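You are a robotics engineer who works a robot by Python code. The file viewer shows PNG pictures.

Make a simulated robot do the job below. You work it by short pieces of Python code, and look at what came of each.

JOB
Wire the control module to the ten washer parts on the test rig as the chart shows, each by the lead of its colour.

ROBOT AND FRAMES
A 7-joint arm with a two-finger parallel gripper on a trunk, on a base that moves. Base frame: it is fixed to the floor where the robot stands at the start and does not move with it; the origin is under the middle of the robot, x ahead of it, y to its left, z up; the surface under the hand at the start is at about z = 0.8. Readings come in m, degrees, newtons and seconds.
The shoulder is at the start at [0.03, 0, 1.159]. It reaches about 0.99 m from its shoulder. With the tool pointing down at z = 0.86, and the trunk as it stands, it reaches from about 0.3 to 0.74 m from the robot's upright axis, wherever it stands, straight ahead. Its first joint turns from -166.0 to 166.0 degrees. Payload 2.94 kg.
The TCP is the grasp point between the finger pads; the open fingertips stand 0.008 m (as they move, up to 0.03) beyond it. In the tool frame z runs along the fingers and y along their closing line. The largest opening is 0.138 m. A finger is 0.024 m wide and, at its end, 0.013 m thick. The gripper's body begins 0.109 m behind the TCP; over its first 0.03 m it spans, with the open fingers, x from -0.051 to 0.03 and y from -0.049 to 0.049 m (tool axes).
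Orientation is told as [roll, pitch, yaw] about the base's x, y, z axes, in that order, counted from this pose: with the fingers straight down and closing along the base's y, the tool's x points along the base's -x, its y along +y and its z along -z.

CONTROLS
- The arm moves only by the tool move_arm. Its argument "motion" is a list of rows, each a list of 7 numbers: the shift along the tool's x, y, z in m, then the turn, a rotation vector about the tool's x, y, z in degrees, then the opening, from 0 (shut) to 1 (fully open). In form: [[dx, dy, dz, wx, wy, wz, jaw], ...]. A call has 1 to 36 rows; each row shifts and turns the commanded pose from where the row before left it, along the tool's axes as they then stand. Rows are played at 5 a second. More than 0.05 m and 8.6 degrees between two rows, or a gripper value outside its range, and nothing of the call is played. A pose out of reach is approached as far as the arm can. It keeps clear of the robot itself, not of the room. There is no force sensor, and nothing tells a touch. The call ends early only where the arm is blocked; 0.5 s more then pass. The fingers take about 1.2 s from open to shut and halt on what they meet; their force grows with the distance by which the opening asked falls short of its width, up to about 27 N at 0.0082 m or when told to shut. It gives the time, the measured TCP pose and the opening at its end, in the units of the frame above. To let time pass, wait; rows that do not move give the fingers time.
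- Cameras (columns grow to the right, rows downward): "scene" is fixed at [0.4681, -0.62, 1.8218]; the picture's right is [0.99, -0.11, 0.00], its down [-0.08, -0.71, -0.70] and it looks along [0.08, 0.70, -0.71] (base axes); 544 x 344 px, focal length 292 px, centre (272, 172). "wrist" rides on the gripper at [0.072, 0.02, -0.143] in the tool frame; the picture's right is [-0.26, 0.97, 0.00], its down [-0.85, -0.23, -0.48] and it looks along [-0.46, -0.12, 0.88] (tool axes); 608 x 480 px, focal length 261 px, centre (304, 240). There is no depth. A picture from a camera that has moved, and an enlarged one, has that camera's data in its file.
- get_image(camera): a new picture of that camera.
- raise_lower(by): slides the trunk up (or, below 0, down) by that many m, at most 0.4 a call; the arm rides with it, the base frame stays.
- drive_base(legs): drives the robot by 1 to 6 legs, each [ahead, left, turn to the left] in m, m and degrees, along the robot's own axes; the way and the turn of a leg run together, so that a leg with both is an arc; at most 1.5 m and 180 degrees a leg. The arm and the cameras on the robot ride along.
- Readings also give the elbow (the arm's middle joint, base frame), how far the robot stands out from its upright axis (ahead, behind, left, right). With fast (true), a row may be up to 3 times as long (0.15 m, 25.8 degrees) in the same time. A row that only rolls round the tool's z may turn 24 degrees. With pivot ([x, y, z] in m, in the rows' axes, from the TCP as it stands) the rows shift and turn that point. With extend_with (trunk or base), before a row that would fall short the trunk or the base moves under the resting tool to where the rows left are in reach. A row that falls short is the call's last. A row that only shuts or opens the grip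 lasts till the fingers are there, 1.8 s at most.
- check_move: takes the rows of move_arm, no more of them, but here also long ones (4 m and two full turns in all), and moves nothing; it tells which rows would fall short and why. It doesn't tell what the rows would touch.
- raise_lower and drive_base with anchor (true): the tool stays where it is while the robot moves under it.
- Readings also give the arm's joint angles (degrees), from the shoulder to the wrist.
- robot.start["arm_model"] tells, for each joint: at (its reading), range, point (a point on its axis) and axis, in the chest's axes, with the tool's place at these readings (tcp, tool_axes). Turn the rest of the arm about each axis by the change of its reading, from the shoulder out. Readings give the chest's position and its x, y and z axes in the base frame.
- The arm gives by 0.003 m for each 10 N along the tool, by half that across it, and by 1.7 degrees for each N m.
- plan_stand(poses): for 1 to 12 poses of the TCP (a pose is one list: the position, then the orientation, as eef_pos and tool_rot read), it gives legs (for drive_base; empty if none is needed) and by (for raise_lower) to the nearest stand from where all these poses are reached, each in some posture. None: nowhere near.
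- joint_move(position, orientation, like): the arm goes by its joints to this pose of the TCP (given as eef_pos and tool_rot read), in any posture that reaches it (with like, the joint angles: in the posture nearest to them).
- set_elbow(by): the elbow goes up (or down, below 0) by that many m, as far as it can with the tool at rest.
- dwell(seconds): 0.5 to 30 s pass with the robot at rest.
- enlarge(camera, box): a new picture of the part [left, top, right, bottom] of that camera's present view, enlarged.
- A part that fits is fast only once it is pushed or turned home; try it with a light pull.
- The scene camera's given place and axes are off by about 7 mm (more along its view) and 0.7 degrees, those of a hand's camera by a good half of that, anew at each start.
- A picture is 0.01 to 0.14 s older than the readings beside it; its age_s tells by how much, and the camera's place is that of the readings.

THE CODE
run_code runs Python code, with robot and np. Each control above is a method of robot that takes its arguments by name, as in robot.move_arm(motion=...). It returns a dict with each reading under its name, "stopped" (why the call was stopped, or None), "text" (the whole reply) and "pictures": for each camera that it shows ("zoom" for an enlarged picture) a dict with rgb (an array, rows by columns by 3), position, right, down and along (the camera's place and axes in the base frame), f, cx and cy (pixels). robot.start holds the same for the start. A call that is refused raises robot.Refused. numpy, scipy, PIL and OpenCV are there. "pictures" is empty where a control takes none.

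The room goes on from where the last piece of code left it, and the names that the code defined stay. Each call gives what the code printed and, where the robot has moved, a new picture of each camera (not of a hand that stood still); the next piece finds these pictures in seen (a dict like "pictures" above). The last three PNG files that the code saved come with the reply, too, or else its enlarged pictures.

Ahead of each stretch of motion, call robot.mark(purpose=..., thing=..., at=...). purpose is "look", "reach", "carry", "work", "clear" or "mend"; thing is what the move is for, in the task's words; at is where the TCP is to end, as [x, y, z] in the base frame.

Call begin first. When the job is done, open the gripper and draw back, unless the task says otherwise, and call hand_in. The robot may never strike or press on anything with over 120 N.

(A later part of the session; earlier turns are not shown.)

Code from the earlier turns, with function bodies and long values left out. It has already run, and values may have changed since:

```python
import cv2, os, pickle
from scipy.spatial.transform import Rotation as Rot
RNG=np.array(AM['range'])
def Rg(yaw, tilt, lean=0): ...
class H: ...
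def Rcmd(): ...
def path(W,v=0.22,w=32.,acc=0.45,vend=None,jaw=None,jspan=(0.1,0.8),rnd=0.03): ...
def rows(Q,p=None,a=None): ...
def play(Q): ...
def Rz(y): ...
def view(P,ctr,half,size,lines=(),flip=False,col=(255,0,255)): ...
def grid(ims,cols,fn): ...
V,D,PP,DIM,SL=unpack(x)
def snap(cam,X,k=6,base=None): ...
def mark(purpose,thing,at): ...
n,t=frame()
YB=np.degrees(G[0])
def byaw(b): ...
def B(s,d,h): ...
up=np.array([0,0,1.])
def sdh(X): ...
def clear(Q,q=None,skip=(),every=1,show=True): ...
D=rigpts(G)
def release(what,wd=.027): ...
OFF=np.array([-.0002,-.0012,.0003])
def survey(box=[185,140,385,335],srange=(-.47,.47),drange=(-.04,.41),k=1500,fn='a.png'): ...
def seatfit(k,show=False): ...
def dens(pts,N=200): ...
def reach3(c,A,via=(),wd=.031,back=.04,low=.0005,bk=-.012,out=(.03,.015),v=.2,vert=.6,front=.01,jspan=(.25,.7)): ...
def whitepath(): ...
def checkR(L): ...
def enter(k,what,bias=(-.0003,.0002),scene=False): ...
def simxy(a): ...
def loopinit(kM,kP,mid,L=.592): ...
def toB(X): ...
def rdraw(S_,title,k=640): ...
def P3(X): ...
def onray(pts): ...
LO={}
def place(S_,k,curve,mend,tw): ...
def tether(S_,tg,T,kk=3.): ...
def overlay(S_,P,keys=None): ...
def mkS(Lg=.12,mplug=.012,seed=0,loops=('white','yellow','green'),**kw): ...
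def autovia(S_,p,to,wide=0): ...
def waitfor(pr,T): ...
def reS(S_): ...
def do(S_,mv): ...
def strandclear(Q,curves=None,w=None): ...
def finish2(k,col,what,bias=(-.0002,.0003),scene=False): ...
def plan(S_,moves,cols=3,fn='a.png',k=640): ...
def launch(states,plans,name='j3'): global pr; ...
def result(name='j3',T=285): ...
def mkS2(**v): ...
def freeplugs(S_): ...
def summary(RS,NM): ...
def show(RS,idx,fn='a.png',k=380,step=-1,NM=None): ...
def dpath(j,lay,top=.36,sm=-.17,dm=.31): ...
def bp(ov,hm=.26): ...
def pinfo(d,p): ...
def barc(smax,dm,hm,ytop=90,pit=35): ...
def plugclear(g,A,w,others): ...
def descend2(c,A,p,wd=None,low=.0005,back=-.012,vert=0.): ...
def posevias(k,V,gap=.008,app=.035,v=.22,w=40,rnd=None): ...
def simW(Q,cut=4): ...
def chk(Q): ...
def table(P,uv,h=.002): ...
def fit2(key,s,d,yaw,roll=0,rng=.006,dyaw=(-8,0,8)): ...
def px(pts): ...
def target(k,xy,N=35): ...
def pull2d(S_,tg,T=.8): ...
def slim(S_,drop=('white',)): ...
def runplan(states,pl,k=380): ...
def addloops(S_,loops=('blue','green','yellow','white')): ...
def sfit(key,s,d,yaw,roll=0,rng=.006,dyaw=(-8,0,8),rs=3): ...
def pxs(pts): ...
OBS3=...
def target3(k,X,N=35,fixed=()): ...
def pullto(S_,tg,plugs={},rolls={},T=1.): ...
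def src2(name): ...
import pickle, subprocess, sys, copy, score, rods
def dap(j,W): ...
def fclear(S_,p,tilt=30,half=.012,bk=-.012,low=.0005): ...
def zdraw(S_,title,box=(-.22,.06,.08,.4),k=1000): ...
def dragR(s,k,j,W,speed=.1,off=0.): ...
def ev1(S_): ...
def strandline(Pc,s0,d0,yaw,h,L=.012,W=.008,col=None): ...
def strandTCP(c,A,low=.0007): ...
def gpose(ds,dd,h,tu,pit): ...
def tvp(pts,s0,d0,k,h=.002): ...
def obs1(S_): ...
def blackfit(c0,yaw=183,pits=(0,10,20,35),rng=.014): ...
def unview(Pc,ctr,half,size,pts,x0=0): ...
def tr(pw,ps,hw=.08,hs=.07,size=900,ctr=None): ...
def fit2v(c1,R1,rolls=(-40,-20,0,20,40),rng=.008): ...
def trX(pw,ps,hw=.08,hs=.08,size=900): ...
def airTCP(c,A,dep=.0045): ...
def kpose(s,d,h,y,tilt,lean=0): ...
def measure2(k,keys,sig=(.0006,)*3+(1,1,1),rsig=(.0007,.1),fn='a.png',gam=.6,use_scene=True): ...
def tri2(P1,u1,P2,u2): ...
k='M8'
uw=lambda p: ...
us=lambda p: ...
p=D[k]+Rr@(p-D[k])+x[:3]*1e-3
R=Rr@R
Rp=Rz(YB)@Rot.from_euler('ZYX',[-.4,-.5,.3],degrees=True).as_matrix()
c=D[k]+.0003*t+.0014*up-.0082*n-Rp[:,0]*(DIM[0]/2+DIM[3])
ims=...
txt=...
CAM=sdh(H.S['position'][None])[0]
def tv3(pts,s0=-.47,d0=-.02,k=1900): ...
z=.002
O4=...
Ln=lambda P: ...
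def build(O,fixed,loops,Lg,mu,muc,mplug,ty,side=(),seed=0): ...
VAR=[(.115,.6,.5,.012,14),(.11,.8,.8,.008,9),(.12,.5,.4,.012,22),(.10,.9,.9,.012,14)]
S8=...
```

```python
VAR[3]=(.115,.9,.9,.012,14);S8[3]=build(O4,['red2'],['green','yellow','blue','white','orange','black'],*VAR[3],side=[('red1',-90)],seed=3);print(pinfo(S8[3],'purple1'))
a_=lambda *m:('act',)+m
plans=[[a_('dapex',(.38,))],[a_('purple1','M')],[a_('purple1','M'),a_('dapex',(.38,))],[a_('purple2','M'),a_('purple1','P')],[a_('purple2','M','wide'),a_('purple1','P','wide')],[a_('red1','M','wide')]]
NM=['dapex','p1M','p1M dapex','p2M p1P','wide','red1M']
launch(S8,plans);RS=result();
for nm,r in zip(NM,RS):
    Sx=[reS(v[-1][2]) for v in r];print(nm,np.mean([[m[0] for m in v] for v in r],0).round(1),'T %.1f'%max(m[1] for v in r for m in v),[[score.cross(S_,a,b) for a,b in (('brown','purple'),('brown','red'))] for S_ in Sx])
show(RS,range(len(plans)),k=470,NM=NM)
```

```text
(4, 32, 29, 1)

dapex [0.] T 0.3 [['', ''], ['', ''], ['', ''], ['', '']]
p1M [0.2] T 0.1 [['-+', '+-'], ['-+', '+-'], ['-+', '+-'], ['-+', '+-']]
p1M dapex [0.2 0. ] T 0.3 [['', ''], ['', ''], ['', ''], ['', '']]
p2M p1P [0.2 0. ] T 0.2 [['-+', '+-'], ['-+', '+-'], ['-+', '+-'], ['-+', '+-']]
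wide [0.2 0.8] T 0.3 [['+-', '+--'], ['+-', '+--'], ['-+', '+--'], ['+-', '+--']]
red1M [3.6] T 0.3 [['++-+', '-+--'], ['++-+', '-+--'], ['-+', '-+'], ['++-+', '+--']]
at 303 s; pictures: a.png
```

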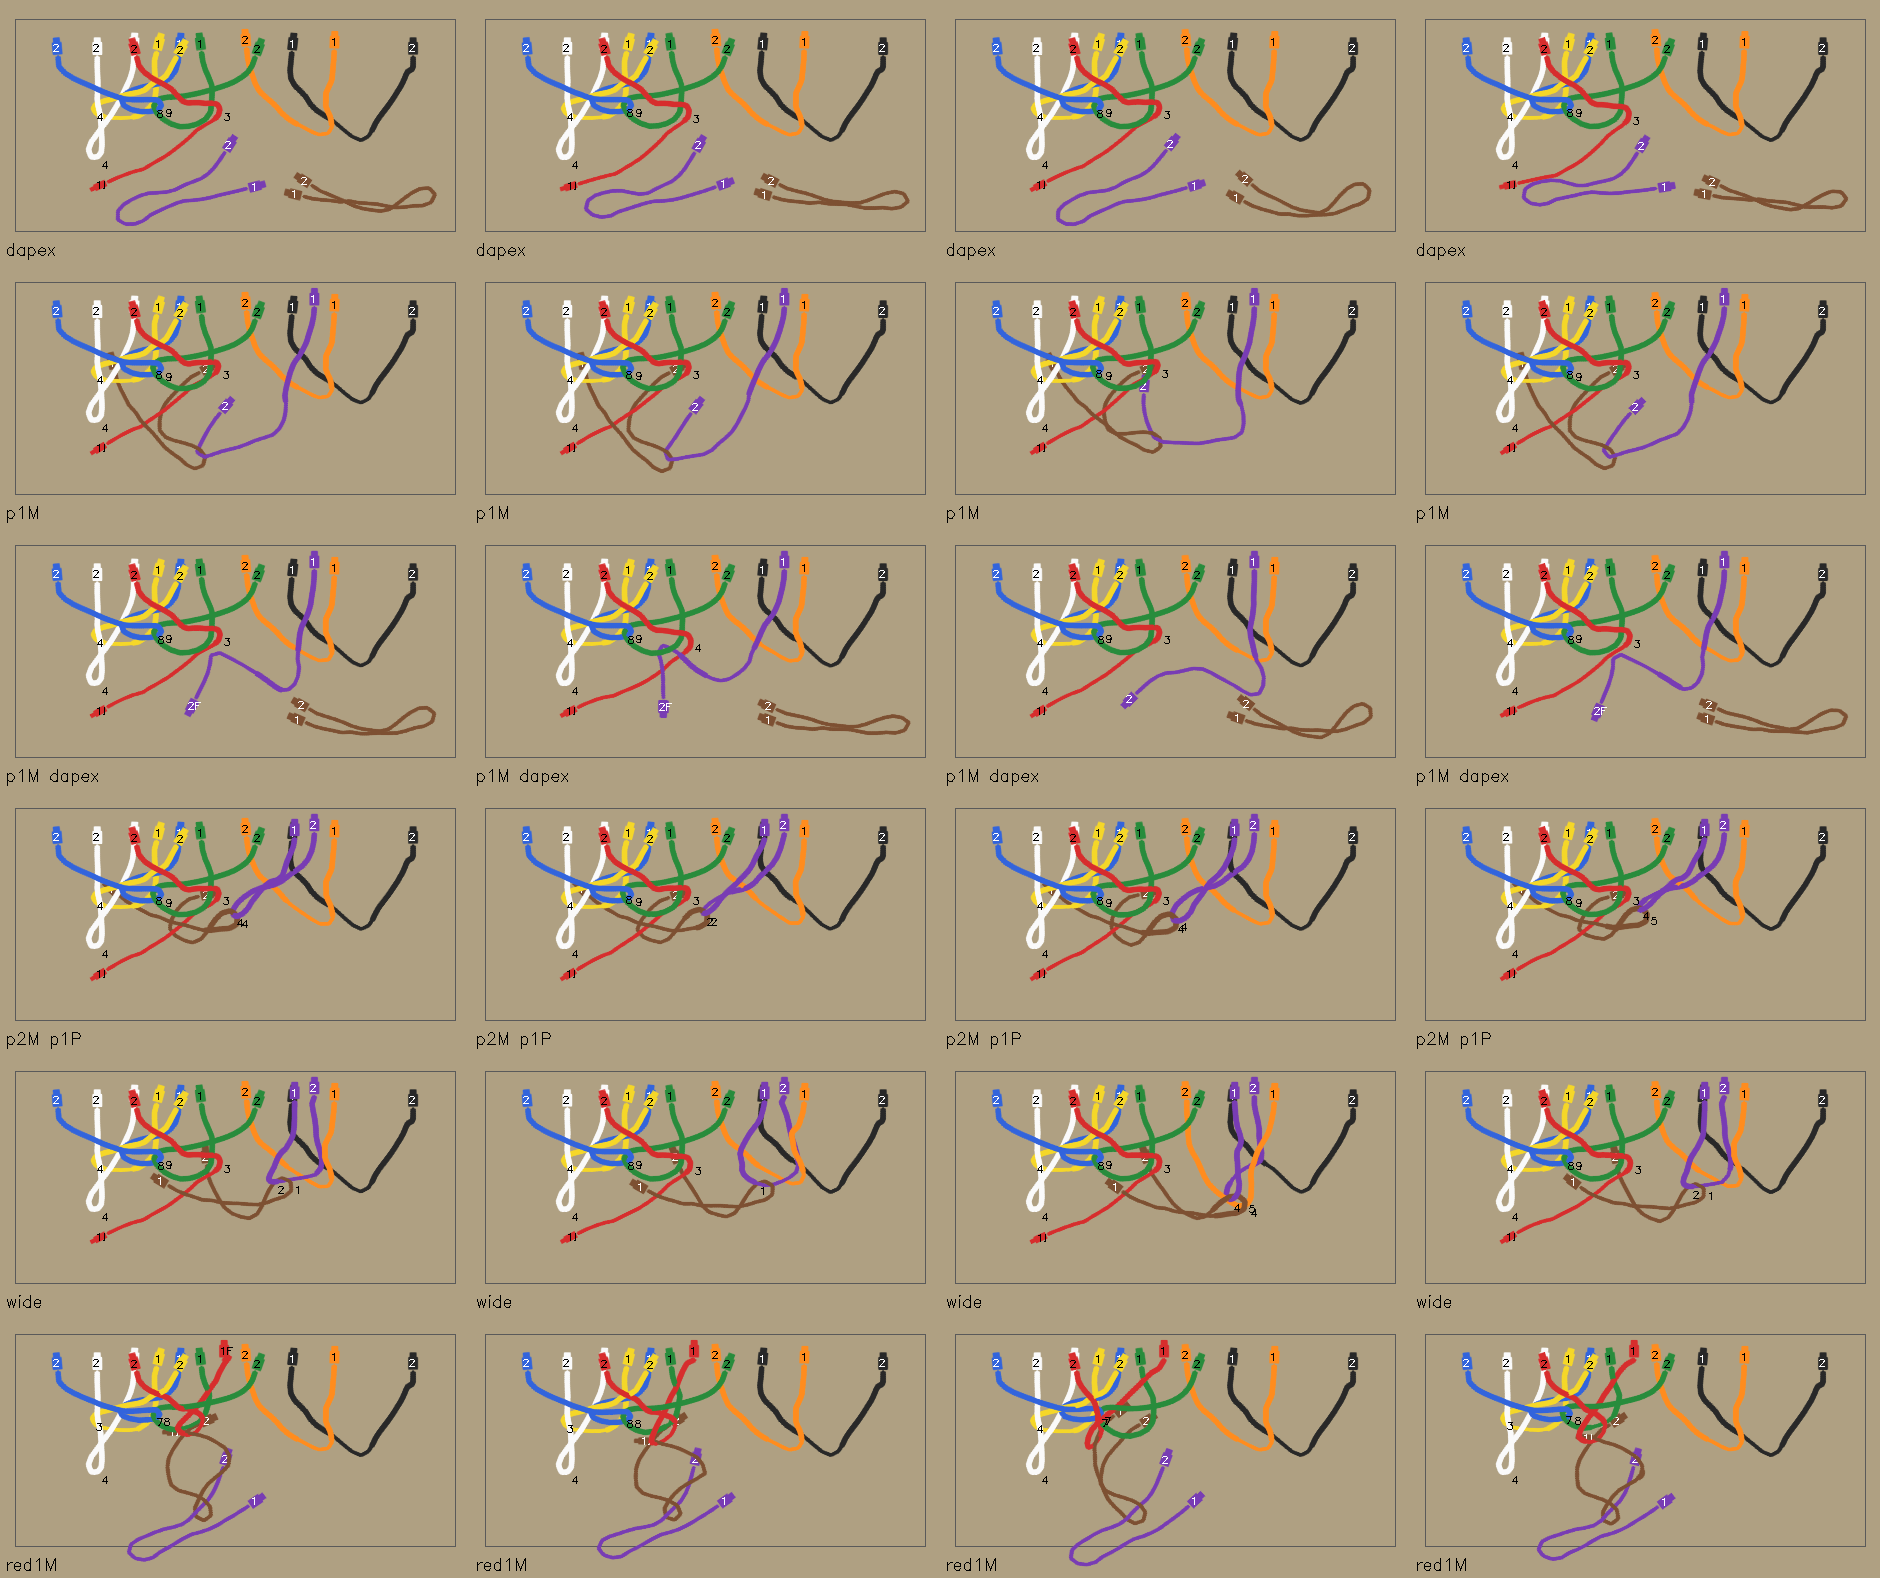

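```python
S_=S8[0];o=S_.keys.index('brown')*S_.n
for j in range(14,23): print(j,(S_.x[o+j]*[1,-1,1]).round(3),end=' | ')
jB=min(range(14,23),key=lambda j:np.linalg.norm((S_.x[o+j:o+j+2].mean(0)*[1,-1,1])[:2]-[-.079,.35]));mB=S_.x[o+jB:o+jB+2].mean(0)*[1,-1,1];e_=S_.x[o+jB+1]-S_.x[o+jB];print(jB,mB,np.degrees(np.arctan2(e_[1],e_[0])))
def dapW(tu,pit,dtop=.28,top=.385,e=(.42,.36),dl=.31,tue=None):
    tue=tu if tue is None else tue
    return [(-.085,.335,.11,0,pit*.5),(-.09,dtop,top,tu*.35,pit),(.08,dtop+.01,top,tu,pit),(.16,dl,.30,tu,pit),(e[0]-.06,e[1]-.01,.11,tue,pit*.5),(e[0],e[1],.006,tue,0)]
rel=lambda W:[(s-mB[0],d-mB[1],h,tu,p) for s,d,h,tu,p in W]
plans=[];NM=[]
for pit in (-15,-45):
    for tu in (0,30,60,90):
        plans.append([('dragR','brown',jB,rel(dapW(tu,pit)),False,.2)]);NM.append('tu%d pit%d'%(tu,pit))
launch(S8,plans);RS=result()
for nm,r in zip(NM,RS):
    Sx=[reS(v[-1][2]) for v in r];print(nm,[(score.cross(S_,'brown','purple')+score.cross(S_,'brown','red'),pinfo(S_,'brown1'),pinfo(S_,'brown2')) for S_ in Sx])
grid([zdraw(reS(v[-1][2]),NM[i],box=(-.4,.5,.15,.47),k=520) for i in range(len(NM)) for v in RS[i]],4,'a.png')
```

```text
14 [-0.131  0.346  0.002] | 15 [-0.118  0.36   0.002] | 16 [-0.101  0.37   0.002] | 17 [-0.083  0.364  0.003] | 18 [-0.078  0.346  0.006] | 19 [-0.088  0.329  0.008] | 20 [-0.104  0.318  0.008] | 21 [-0.122  0.31   0.005] | 22 [-0.139  0.301  0.002] | 17 [-0.0804  0.3547  0.0043] 73.99984371693934

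tu0 pit-15 [('', (12, 30, 160, 0), (15, 28, 138, 0)), ('', (12, 30, 157, 1), (15, 28, 144, 1)), ('', (12, 30, 155, 0), (16, 27, 126, 0)), ('', (12, 30, 162, 0), (15, 28, 141, 0))]
tu30 pit-15 [('', (12, 31, 161, 0), (14, 28, 140, 0)), ('', (12, 31, 157, 0), (14, 28, 145, 0)), ('', (12, 32, 151, 0), (15, 28, 132, 0)), ('', (12, 31, 157, 0), (14, 28, 150, 0))]
tu60 pit-15 [('', (13, 32, 150, 0), (13, 29, 145, 0)), ('', (12, 31, 157, 0), (13, 29, 149, 0)), ('', (13, 33, 142, 0), (14, 30, 141, 0)), ('', (12, 32, 156, 0), (13, 29, 152, 0))]
tu90 pit-15 [('', (13, 32, 148, 0), (13, 30, 148, 0)), ('', (12, 32, 167, -89), (13, 30, 161, -88)), ('', (14, 34, 136, 0), (14, 31, 143, 0)), ('', (12, 32, 152, 0), (13, 30, 156, 0))]
tu0 pit-45 [('', (12, 31, 161, 0), (15, 29, 140, 0)), ('', (12, 31, 156, 1), (14, 29, 148, 0)), ('', (12, 31, 154, 0), (15, 27, 126, 0)), ('', (11, 31, 158, 0), (14, 29, 153, 0))]
tu30 pit-45 [('', (12, 31, 154, 0), (14, 29, 144, 0)), ('', (12, 31, 155, 0), (14, 29, 147, 0)), ('', (12, 32, 154, 0), (14, 29, 133, 0)), ('', (12, 31, 158, 0), (14, 29, 152, 0))]
tu60 pit-45 [('', (12, 32, 151, 0), (13, 30, 147, 0)), ('', (12, 32, 156, 0), (13, 29, 150, 0)), ('', (13, 33, 152, 1), (14, 30, 140, 0)), ('', (12, 32, 157, 0), (13, 30, 154, 0))]
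tu90 pit-45 [('', (13, 32, 145, 0), (13, 30, 147, 0)), ('', (13, 32, 155, 0), (13, 30, 151, -1)), ('', (13, 33, 152, 0), (15, 32, 141, 0)), ('', (13, 32, 152, 0), (13, 30, 153, 0))]
at 303 s; pictures: a.png
```

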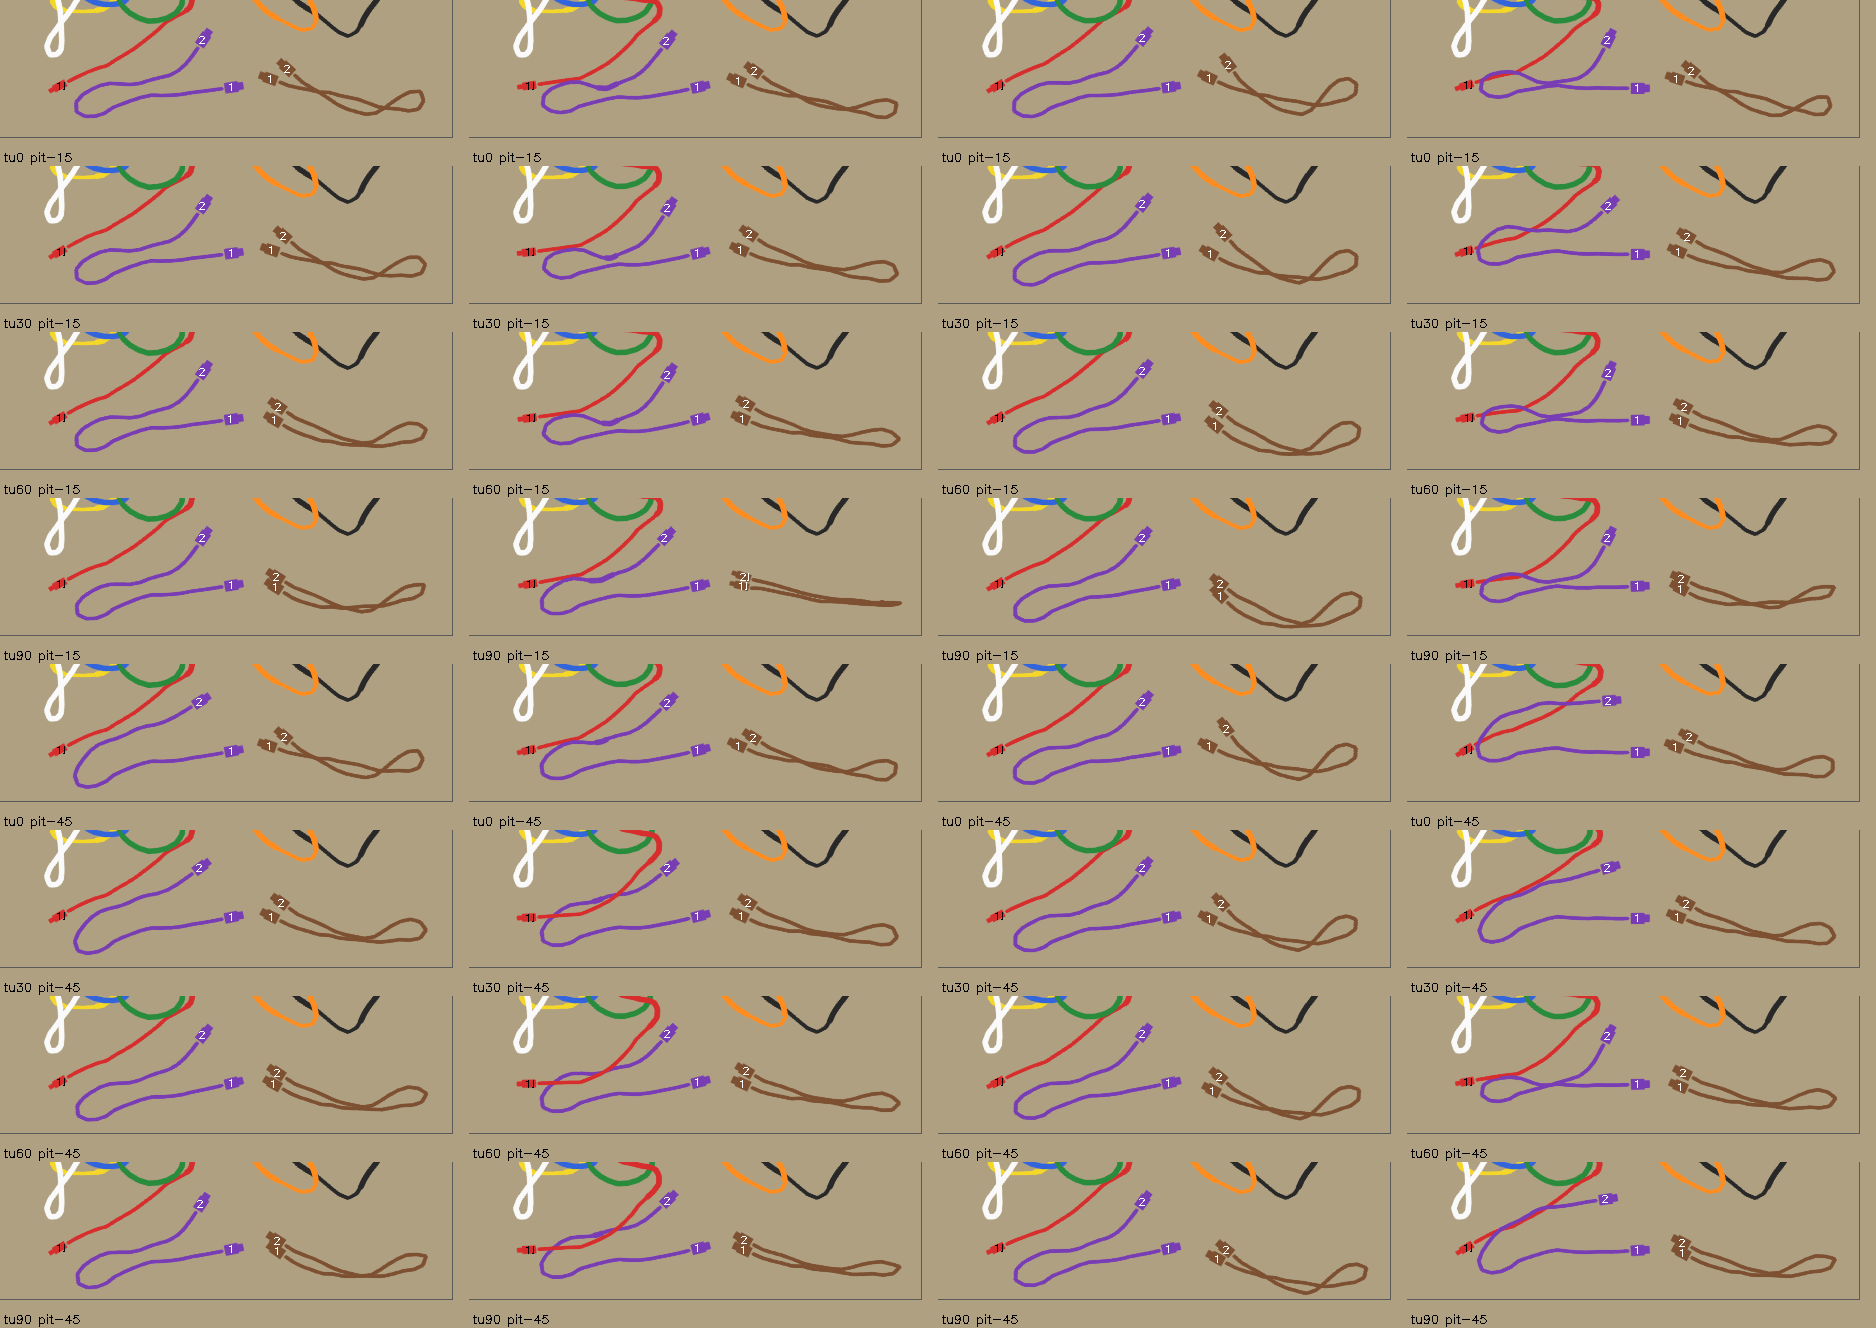

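```python
jB=18;mB=S_.x[o+jB:o+jB+2].mean(0)*[1,-1,1];e_=S_.x[o+jB+1]-S_.x[o+jB];print(jB,mB,np.degrees(np.arctan2(e_[1],e_[0])))
def dapW(tu,pit,dtop=.29,top=.41,e=(.42,.355),dl=.305,s1=-.09):
    return [(-.087,.33,.11,0,pit*.5),(s1,dtop,top,tu*.35,pit),(.09,dtop+.01,top,tu,pit),(.17,dl,.31,tu,pit),(e[0]-.06,e[1]-.01,.11,tu,pit*.5),(e[0],e[1],.006,tu,0)]
plans=[];NM=[]
for tu,pit,s1 in ((0,-15,-.09),(25,-15,-.09),(50,-15,-.09),(25,-35,-.09),(25,-15,-.03),(25,-15,-.14)):
    plans.append([('dragR','brown',jB,rel(dapW(tu,pit,s1=s1)),False,.2)]);NM.append('tu%d pit%d s%.2f'%(tu,pit,s1))
launch(S8,plans);RS=result()
for nm,r in zip(NM,RS):
    Sx=[reS(v[-1][2]) for v in r];print(nm,[(score.cross(S_,'brown','purple')+score.cross(S_,'brown','red'),score.cross(S_,'purple','red'),pinfo(S_,'brown1'),pinfo(S_,'brown2')) for S_ in Sx])
grid([zdraw(reS(v[-1][2]),NM[i],box=(-.4,.5,.12,.47),k=520) for i in range(len(NM)) for v in RS[i]],4,'a.png')
```

```text
18 [-0.0829  0.3375  0.0069] 122.03713259314388

tu0 pit-15 s-0.09 [('', '', (11, 31, 162, 0), (17, 28, 134, 0)), ('', '', (11, 31, 151, 1), (17, 29, 129, 1)), ('', '', (12, 32, 159, 0), (17, 26, 116, 0)), ('', '', (10, 32, 167, 0), (17, 28, 136, 0))]
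tu25 pit-15 s-0.09 [('', '', (12, 32, 151, 0), (16, 29, 136, 0)), ('', '', (12, 31, 157, -1), (16, 29, 139, 1)), ('', '', (12, 32, 154, 0), (16, 29, 129, 0)), ('', '', (10, 33, 170, 0), (16, 29, 143, 0))]
tu50 pit-15 s-0.09 [('', '', (12, 32, 149, 0), (15, 30, 141, 0)), ('', '++', (12, 31, 155, 0), (15, 29, 143, 1)), ('', '', (14, 33, 146, 0), (15, 30, 138, 0)), ('', '', (12, 32, 151, 0), (15, 30, 144, 0))]
tu25 pit-35 s-0.09 [('', '', (13, 32, 149, 0), (16, 29, 137, 0)), ('', '++', (13, 31, 149, -2), (16, 29, 136, 1)), ('', '', (13, 33, 154, 0), (16, 29, 132, 0)), ('', '', (12, 32, 155, 0), (16, 29, 142, 0))]
tu25 pit-15 s-0.03 [('', '', (12, 32, 150, 0), (16, 29, 140, 0)), ('', '', (11, 31, 151, 0), (16, 29, 141, 1)), ('', '', (13, 33, 153, 0), (16, 29, 131, 0)), ('', '', (12, 32, 157, 0), (16, 29, 144, 0))]
tu25 pit-15 s-0.14 [('', '', (12, 32, 151, 0), (16, 28, 135, 0)), ('', '', (12, 31, 159, -2), (16, 28, 139, 1)), ('', '', (12, 32, 155, 0), (16, 28, 128, 0)), ('', '++', (12, 32, 151, 0), (16, 28, 138, 0))]
at 303 s; pictures: a.png
```

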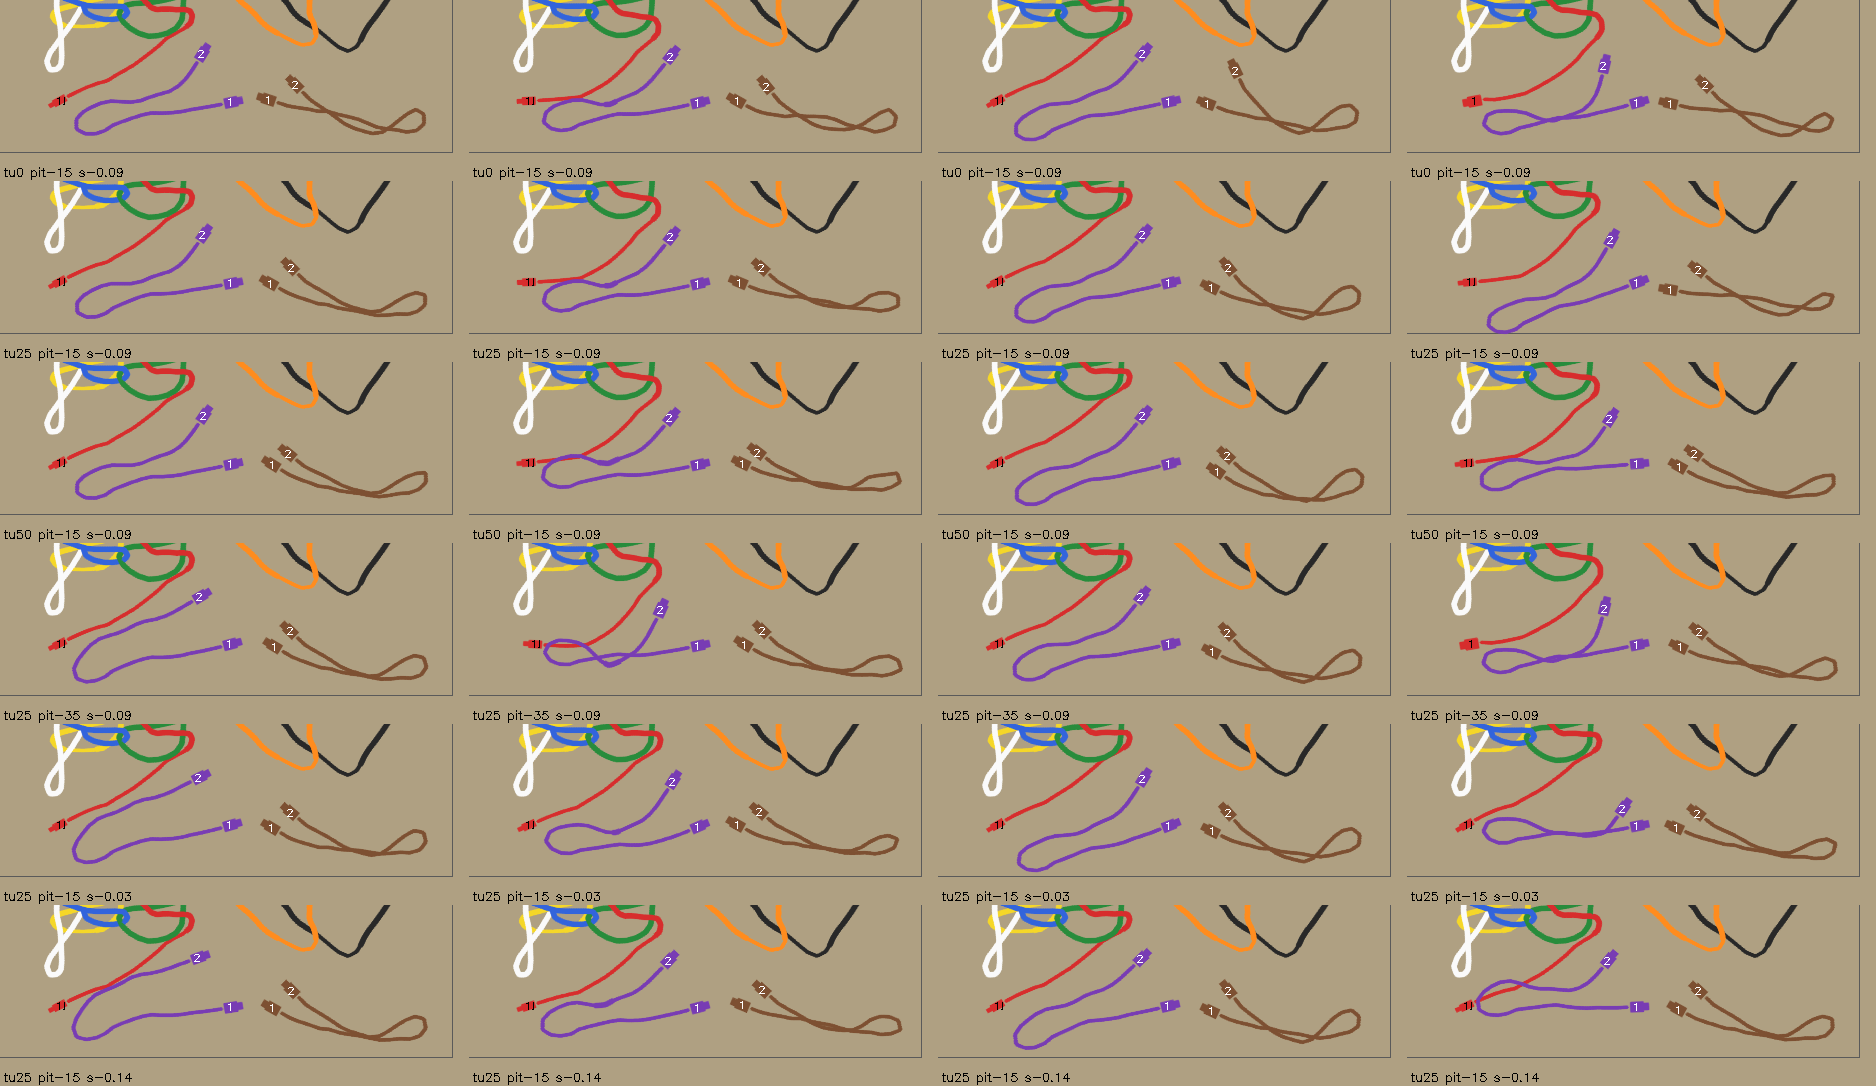

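```python
S=snap('scene',B(-.083,.34,.005));XsB=strandline(S,-.0815,.3405,112,.006,L=.009);print(sdh(XsB).round(4)[:,:2].tolist());SB=S
cB=XsB.mean(0);e_=XsB[-1]-XsB[0];yB=np.degrees(np.arctan2(e_[1],e_[0]));print(yB-YB+90)
AB=np.array([yB,5,0]);g=strandTCP(cB,AB,low=.001)-OFF;hcB=Rg(*AB).T@(cB-g-OFF);offp=OFF
def bpose(s,d,h,tu,pit):
    a=np.array([AB[0]+tu,AB[1]+pit,0]);return (B(s,d,h)-Rg(*a)@hcB-offp,a)
Hs=(H.p.copy(),H.a.copy(),H.jaw)
for tu,pit,dtop in ((10,-20,.29),(10,-30,.29),(10,-30,.27),(10,-40,.29)):
    W=[bpose(*w) for w in dapW(tu,pit,dtop=dtop,s1=-.065)]
    H.p,H.a,H.jaw=g,AB,0.;Q=path(W,v=.2,w=40,rnd=[.04,.08,.06,.05,.04],vend=(.01,.06));H.p,H.a,H.jaw=Hs
    best,qs=clear(Q,q=[-30,15,-10,130,10,30,-40]);print(qs[:,1].min().round(1),robot.check_move(motion=rows([(g+.1*up,AB,0)]+Q[::2]))['text'][:400])
```

```text
[[-0.0772, 0.3485], [-0.0779, 0.3455], [-0.0792, 0.3428], [-0.0807, 0.3402], [-0.0829, 0.3378], [-0.0852, 0.3355], [-0.0875, 0.3332]]
123.92073853992206
clear: finger:238(bootP9,21) body:216(bootP4,4) table:138(body,29) cam:313(bootP4,3) flange:243(board,11) wrist:217(board,11) forearm:217(board,11) | n 30 q_end [  38.   48.    2.   70.    4.   62. -104.    0.] maxerr 11.6 q7 -104.0 -31.0
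5.7 every row is in reach
clear: finger:230(parts,16) body:203(parts,17) table:138(body,29) cam:290(parts,17) flange:212(board,11) wrist:179(board,11) forearm:179(board,11) | n 30 q_end [  39.   49.    2.   70.    4.   62. -104.    0.] maxerr 70.8 q7 -104.0 -28.0
10.0 would fall short: row 7, 8, 9 (row 7: joint 6 at its end (1 is at the shoulder); short by 0.017 m and 1.0 degrees; another posture of the arm reaches the last pose; with extend_with the robot looks for a place from which the rows are in reach)
clear: finger:215(parts,9) body:190(parts,9) table:138(body,29) cam:276(board,11) flange:192(board,11) wrist:159(board,11) forearm:159(board,11) | n 30 q_end [  39.   49.    2.   70.    4.   62. -104.    0.] maxerr 95.3 q7 -104.0 -28.0
10.0 would fall short: row 7, 8, 9 (row 7: joint 6 at its end (1 is at the shoulder); short by 0.026 m and 1.0 degrees; another posture of the arm reaches the last pose; with extend_with the robot looks for a place from which the rows are in reach)
clear: finger:213(parts,9) body:181(parts,16) table:138(body,28) cam:266(parts,17) flange:185(board,11) wrist:142(board,11) forearm:142(board,11) | n 29 q_end [  39.   49.    3.   70.    3.   62. -104.    0.] maxerr 130.5 q7 -104.0 -25.0
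11.2 would fall short: row 7, 8, 9 (row 7: joint 6 at its end (1 is at the shoulder); short by 0.065 m and 5.0 degrees; another posture of the arm reaches the last pose; with extend_with the robot looks for a place from which the rows are in reach)
at 303 s; pictures: scene, wrist, 1555_zoom.png
```

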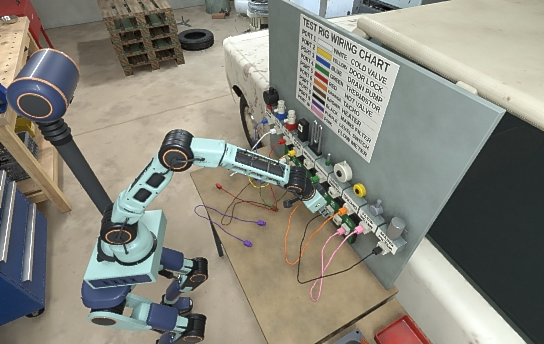

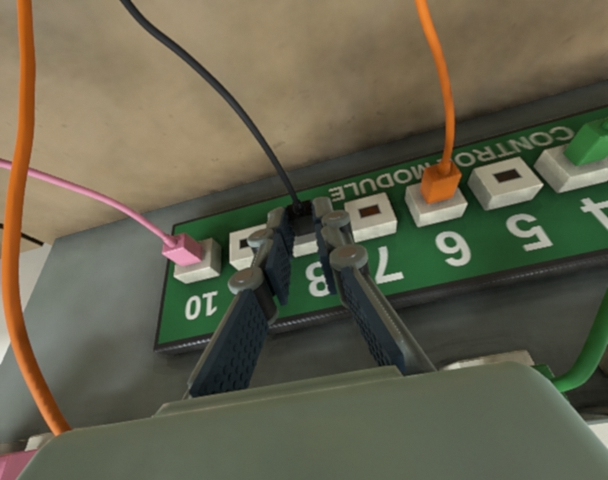

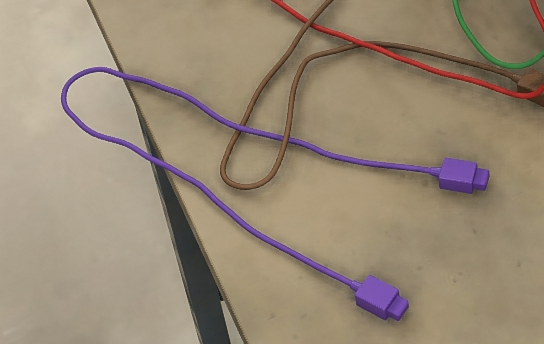

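```python
print(RNG);plans=[];NM=[]
for tu,pit,dtop in ((10,-12,.275),(10,-8,.26),(10,0,.25),(10,0,.265)):
    Wd=dapW(tu,pit,dtop=dtop,s1=-.065,top=.405);W=[bpose(*w) for w in Wd]
    H.p,H.a,H.jaw=g,AB,0.;Q=path(W,v=.2,w=40,rnd=[.04,.08,.06,.05,.04],vend=(.01,.06));H.p,H.a,H.jaw=Hs
    best,qs=clear(Q,q=[-30,15,-10,130,10,30,-40],show=False);print(tu,pit,dtop,qs[:,1].min().round(1),qs[:,5].max().round(),qs[:,7].max().round(1),robot.check_move(motion=rows([(g+.1*up,AB,0)]+Q[::2]))['text'][:200])
    plans.append([('dragR','brown',jB,rel(Wd),False,.2)]);NM.append(str((tu,pit,dtop)))
launch(S8,plans);RS=result()
for nm,r in zip(NM,RS):
    Sx=[reS(v[-1][2]) for v in r];print(nm,[(score.cross(S_,'brown','purple')+score.cross(S_,'brown','red'),score.cross(S_,'purple','red'),pinfo(S_,'brown1'),pinfo(S_,'brown2')) for S_ in Sx])
grid([zdraw(reS(v[-1][2]),NM[i],box=(-.4,.5,.12,.47),k=520) for i in range(len(NM)) for v in RS[i]],4,'a.png')
```

```text
[[-164.  164.]
 [ -84.  118.]
 [-147.  147.]
 [   2.  147.]
 [-164.  164.]
 [-115.  115.]
 [-172.  172.]]
10 -12 0.275 2.9 111.0 0.0 every row is in reach
10 -8 0.26 1.8 109.0 0.0 every row is in reach
10 0 0.25 -0.9 104.0 0.0 every row is in reach
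10 0 0.265 -1.7 103.0 0.0 every row is in reach

(10, -12, 0.275) [('', '', (12, 30, 149, 0), (16, 28, 137, 0)), ('', '++', (11, 30, 151, 0), (17, 28, 134, 1)), ('', '', (12, 31, 141, 0), (16, 28, 130, 0)), ('', '', (11, 31, 153, 0), (17, 28, 139, 0))]
(10, -8, 0.26) [('', '', (12, 30, 147, 0), (16, 28, 137, 0)), ('', '', (11, 29, 150, -1), (17, 28, 138, 2)), ('', '', (13, 30, 140, 0), (16, 28, 129, 0)), ('+', '++-', (9, 25, 145, 0), (17, 28, 126, 0))]
(10, 0, 0.25) [('', '', (12, 29, 145, 0), (17, 28, 137, 0)), ('', '++', (10, 34, 165, -1), (17, 28, 131, 2)), ('', '', (13, 30, 138, 0), (16, 27, 130, 0)), ('-+', '++-', (9, 25, 148, 0), (17, 28, 125, 0))]
(10, 0, 0.265) [('', '', (12, 30, 150, 0), (17, 28, 136, 0)), ('', '++', (11, 29, 149, -1), (17, 28, 136, 2)), ('', '', (12, 30, 150, 0), (16, 28, 126, 0)), ('+', '++-', (9, 25, 144, 0), (17, 28, 126, 0))]
at 303 s; pictures: scene, wrist, a.png
```

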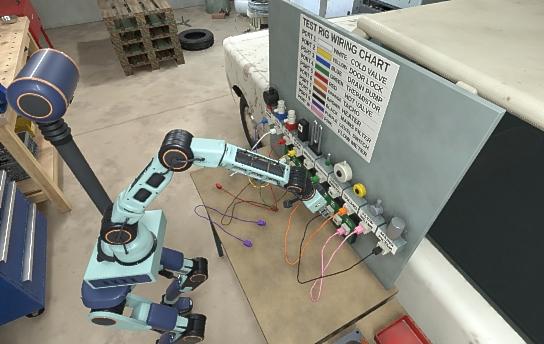

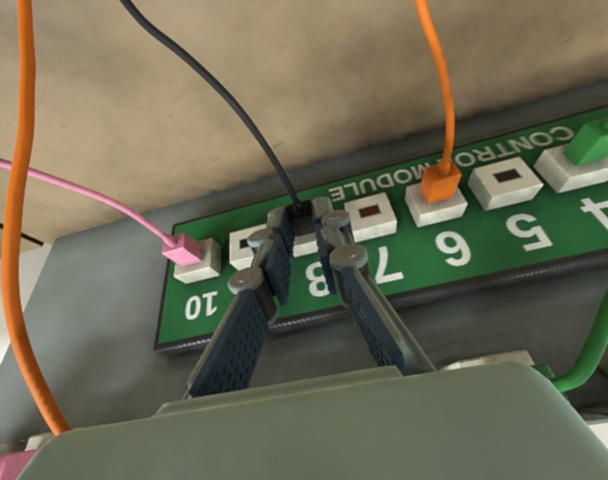

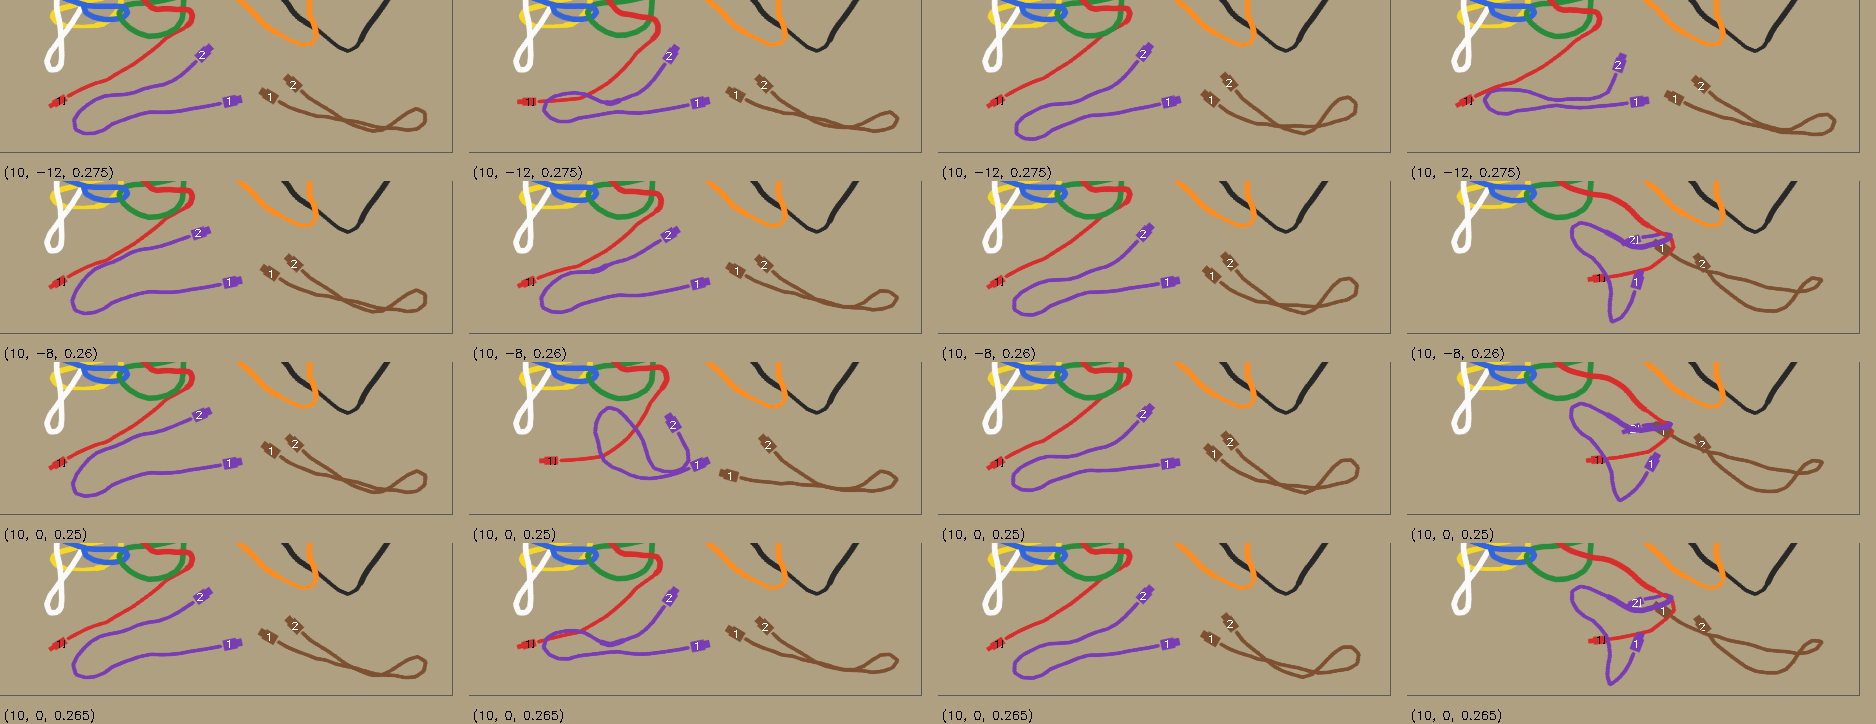

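```python
plans=[];NM=[]
for tu,pit,dtop,s1 in ((10,-16,.30,-.075),(10,-18,.32,-.075),(10,-18,.31,-.04),(5,-20,.335,-.06)):
    Wd=dapW(tu,pit,dtop=dtop,s1=s1,top=.415,dl=max(.305,dtop));W=[bpose(*w) for w in Wd]
    H.p,H.a,H.jaw=g,AB,0.;Q=path(W,v=.2,w=40,rnd=[.04,.08,.06,.05,.04],vend=(.01,.06));H.p,H.a,H.jaw=Hs
    best,qs=clear(Q,q=[-30,15,-10,130,10,30,-40],show=False);print(tu,pit,dtop,qs[:,1].min().round(1),qs[:,5].max().round(),qs[:,7].max().round(1),robot.check_move(motion=rows([(g+.1*up,AB,0)]+Q))['text'][:200])
    plans.append([('dragR','brown',jB,rel(Wd),False,.2)]);NM.append(str((tu,pit,dtop,s1)))
launch(S8,plans);RS=result()
for nm,r in zip(NM,RS):
    Sx=[reS(v[-1][2]) for v in r];print(nm,[(score.cross(S_,'brown','purple')+score.cross(S_,'brown','red'),score.cross(S_,'purple','red'),pinfo(S_,'brown1'),pinfo(S_,'brown2')) for S_ in Sx])
grid([zdraw(reS(v[-1][2]),NM[i],box=(-.4,.5,.12,.47),k=520) for i in range(len(NM)) for v in RS[i]],4,'a.png')
```

```text
10 -16 0.3 3.4 114.0 0.0 every row is in reach
10 -18 0.32 3.1 114.0 0.0 every row is in reach
10 -18 0.31 3.7 115.0 0.0 every row is in reach
5 -20 0.335 3.1 115.0 4.1 every row is in reach

(10, -16, 0.3, -0.075) [('', '', (12, 32, 157, 0), (16, 29, 137, 0)), ('', '', (12, 32, 159, -1), (17, 29, 136, 0)), ('', '', (12, 33, 159, 0), (16, 28, 126, 0)), ('', '', (11, 32, 163, 0), (17, 29, 139, 0))]
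(10, -18, 0.32, -0.075) [('', '', (12, 34, 173, 0), (16, 30, 144, 0)), ('', '', (12, 34, 161, -1), (16, 30, 136, 0)), ('', '', (12, 35, 163, 0), (16, 30, 129, 0)), ('', '', (12, 34, 169, 0), (16, 30, 146, 0))]
(10, -18, 0.31, -0.04) [('', '', (11, 33, 164, 0), (16, 29, 138, 0)), ('', '', (12, 33, 159, 0), (16, 29, 133, 0)), ('', '', (12, 34, 160, 0), (16, 29, 127, 0)), ('', '', (12, 33, 161, 0), (16, 30, 141, 0))]
(5, -20, 0.335, -0.06) [('', '', (12, 35, 175, 0), (16, 32, 141, 0)), ('', '', (12, 35, 161, 0), (16, 32, 135, 0)), ('', '', (11, 36, 166, 0), (16, 29, 124, 0)), ('', '', (12, 35, 170, 0), (16, 32, 150, 0))]
at 303 s; pictures: scene, wrist, a.png
```

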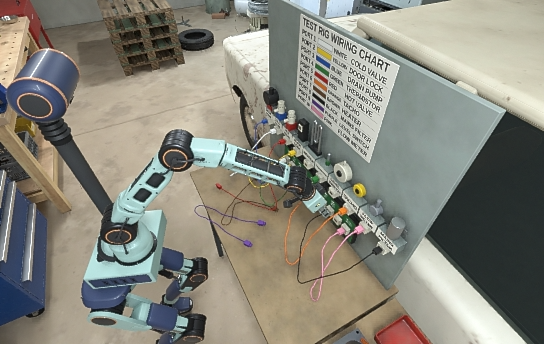

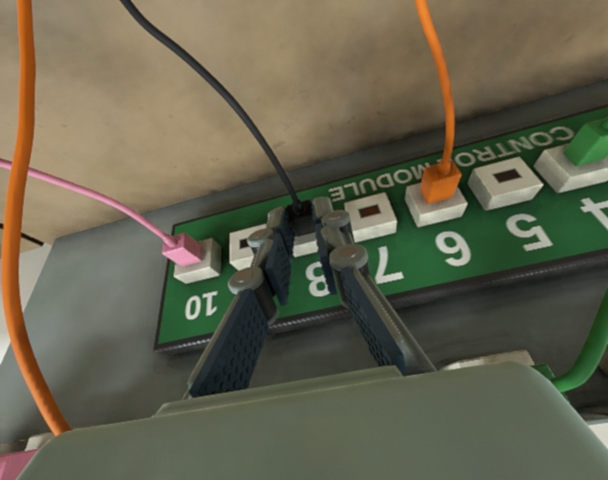

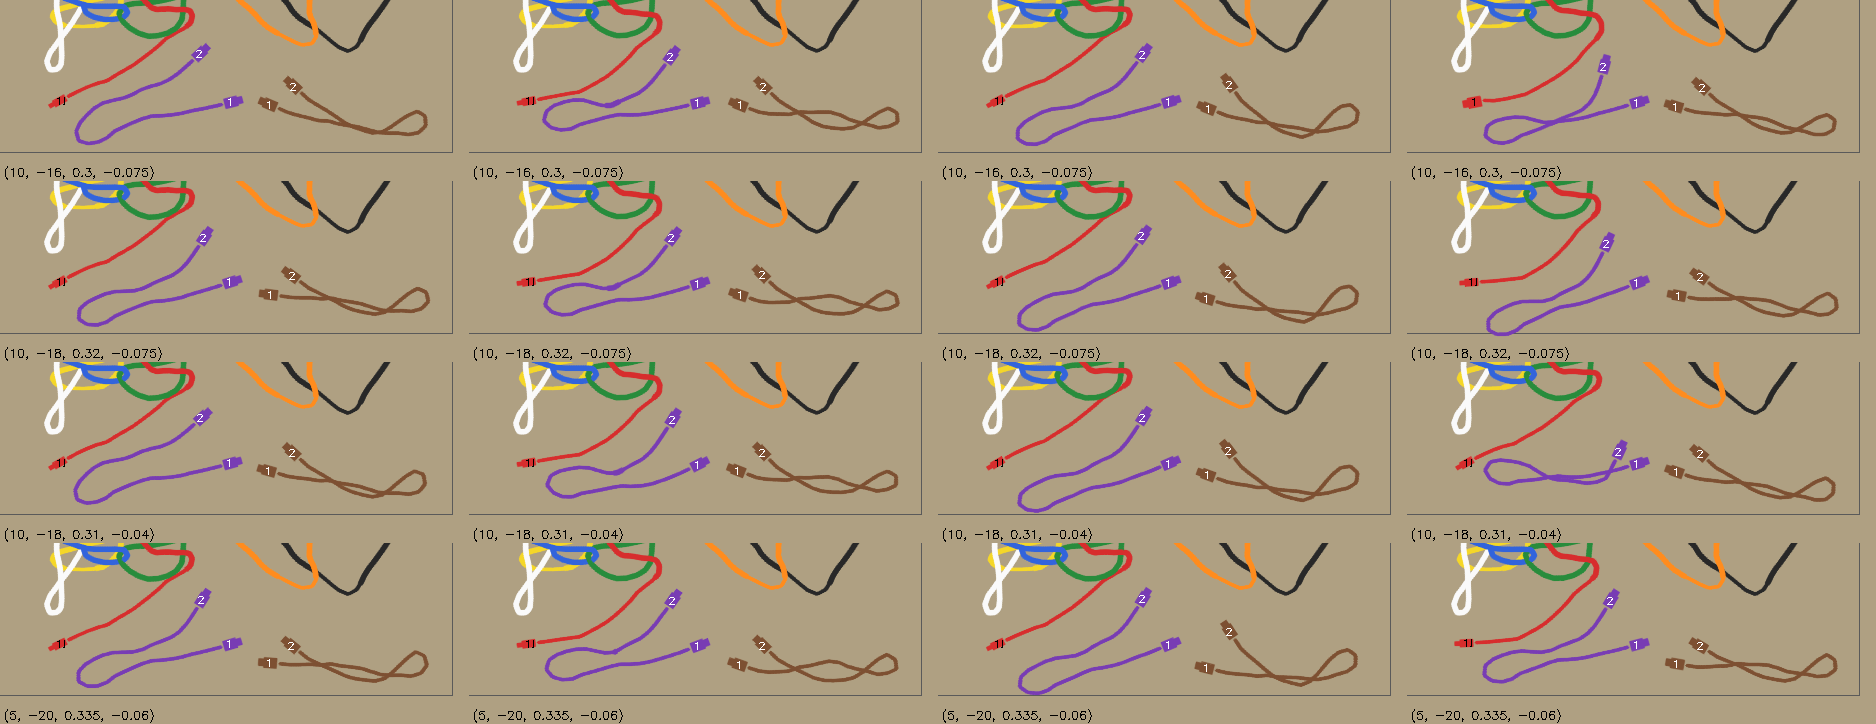

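```python
release('black lead plug in port 8')
pre=g+.045*up
W=[(H.p-.03*Rcmd()[:,2]-.015*n,H.a),(airTCP(B(.07,.2,.15),(byaw(100),22,0)),(byaw(100),22,0)),(pre+.045*up+.015*n+.02*t,(AB[0],8,0)),(pre,AB)]
Q=path(W,v=.22,w=40,jaw=.015/.138,jspan=(.3,.8),rnd=[.02,.07,.04]);best,qs=clear(Q[1:]);print(strandclear(Q[2:]));tx=chk(Q);print(tx);assert 'every row' in tx
mark('reach','brown lead (woven under red and purple)',g);play(Q)
Wz=snap('wrist',cB,k=3)
grid([view(Wz,cB,.06,700,[(XsB[0],XsB[-1])]),cv2.resize(seatfit('M8'),(700,700))],2,'a.png')
for hh in (.003,.005,.007,.009):
    print(hh,sdh(strandline(SB,-.0815,.3405,120,hh,L=.004).mean(0)[None])[0].round(4),sdh(strandline(Wz,-.0815,.3405,120,hh,L=.004).mean(0)[None])[0].round(4))
```

```text
t 304.1 pos [0.7252 0.0477 0.9306] ang [20.7 30.   0.6] off mm [ 0.6 -0.7  0.8] deg [ 0.04  0.04 -0.18] open 0.0273 q [-7.5, 37.3, -11.9, 80.4, 29.8, 37.9, -40.4] chest 1.0297 
clear: finger:17(bootM8,0) body:53(bootP6,0) table:183(body,11) cam:126(bootP6,0) flange:114(parts,0) wrist:121(parts,0) forearm:137(parts,0) | n 12 q_end [-17.   6.   1. 132.   5.  39. -41.   0.] maxerr 0.0 q7 -49.0 -36.0
{'yellow': '201(finger,10)', 'blue': '177(finger,6)', 'green': '48(finger,0)', 'white': '197(finger,10)', 'pink': '91(finger,0)', 'orange': '51(finger,0)', 'black': '37(finger,0)'}
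every row is in reach
t 307.1 pos [0.3603 0.1203 0.8785] ang [55.1  5.   0. ] off mm [ 2.1  1.6 -0.8] deg [ 0.16 -0.11 -0.04] open 0.0149 q [-20.8, 6.1, -3.3, 131.5, 5.8, 38.4, -42.2] chest 1.0291 
M8 black right -0.10 up -0.04 out -0.39 [(54, 61)]
0.003 [-0.0823  0.341   0.003 ] [-0.0799  0.3396  0.003 ]
0.005 [-0.0814  0.3404  0.005 ] [-0.0801  0.3397  0.005 ]
0.007 [-0.0806  0.34    0.007 ] [-0.0802  0.3398  0.007 ]
0.009 [-0.0798  0.3395  0.009 ] [-0.0805  0.3399  0.009 ]
at 307 s; pictures: scene, wrist, a.png
```

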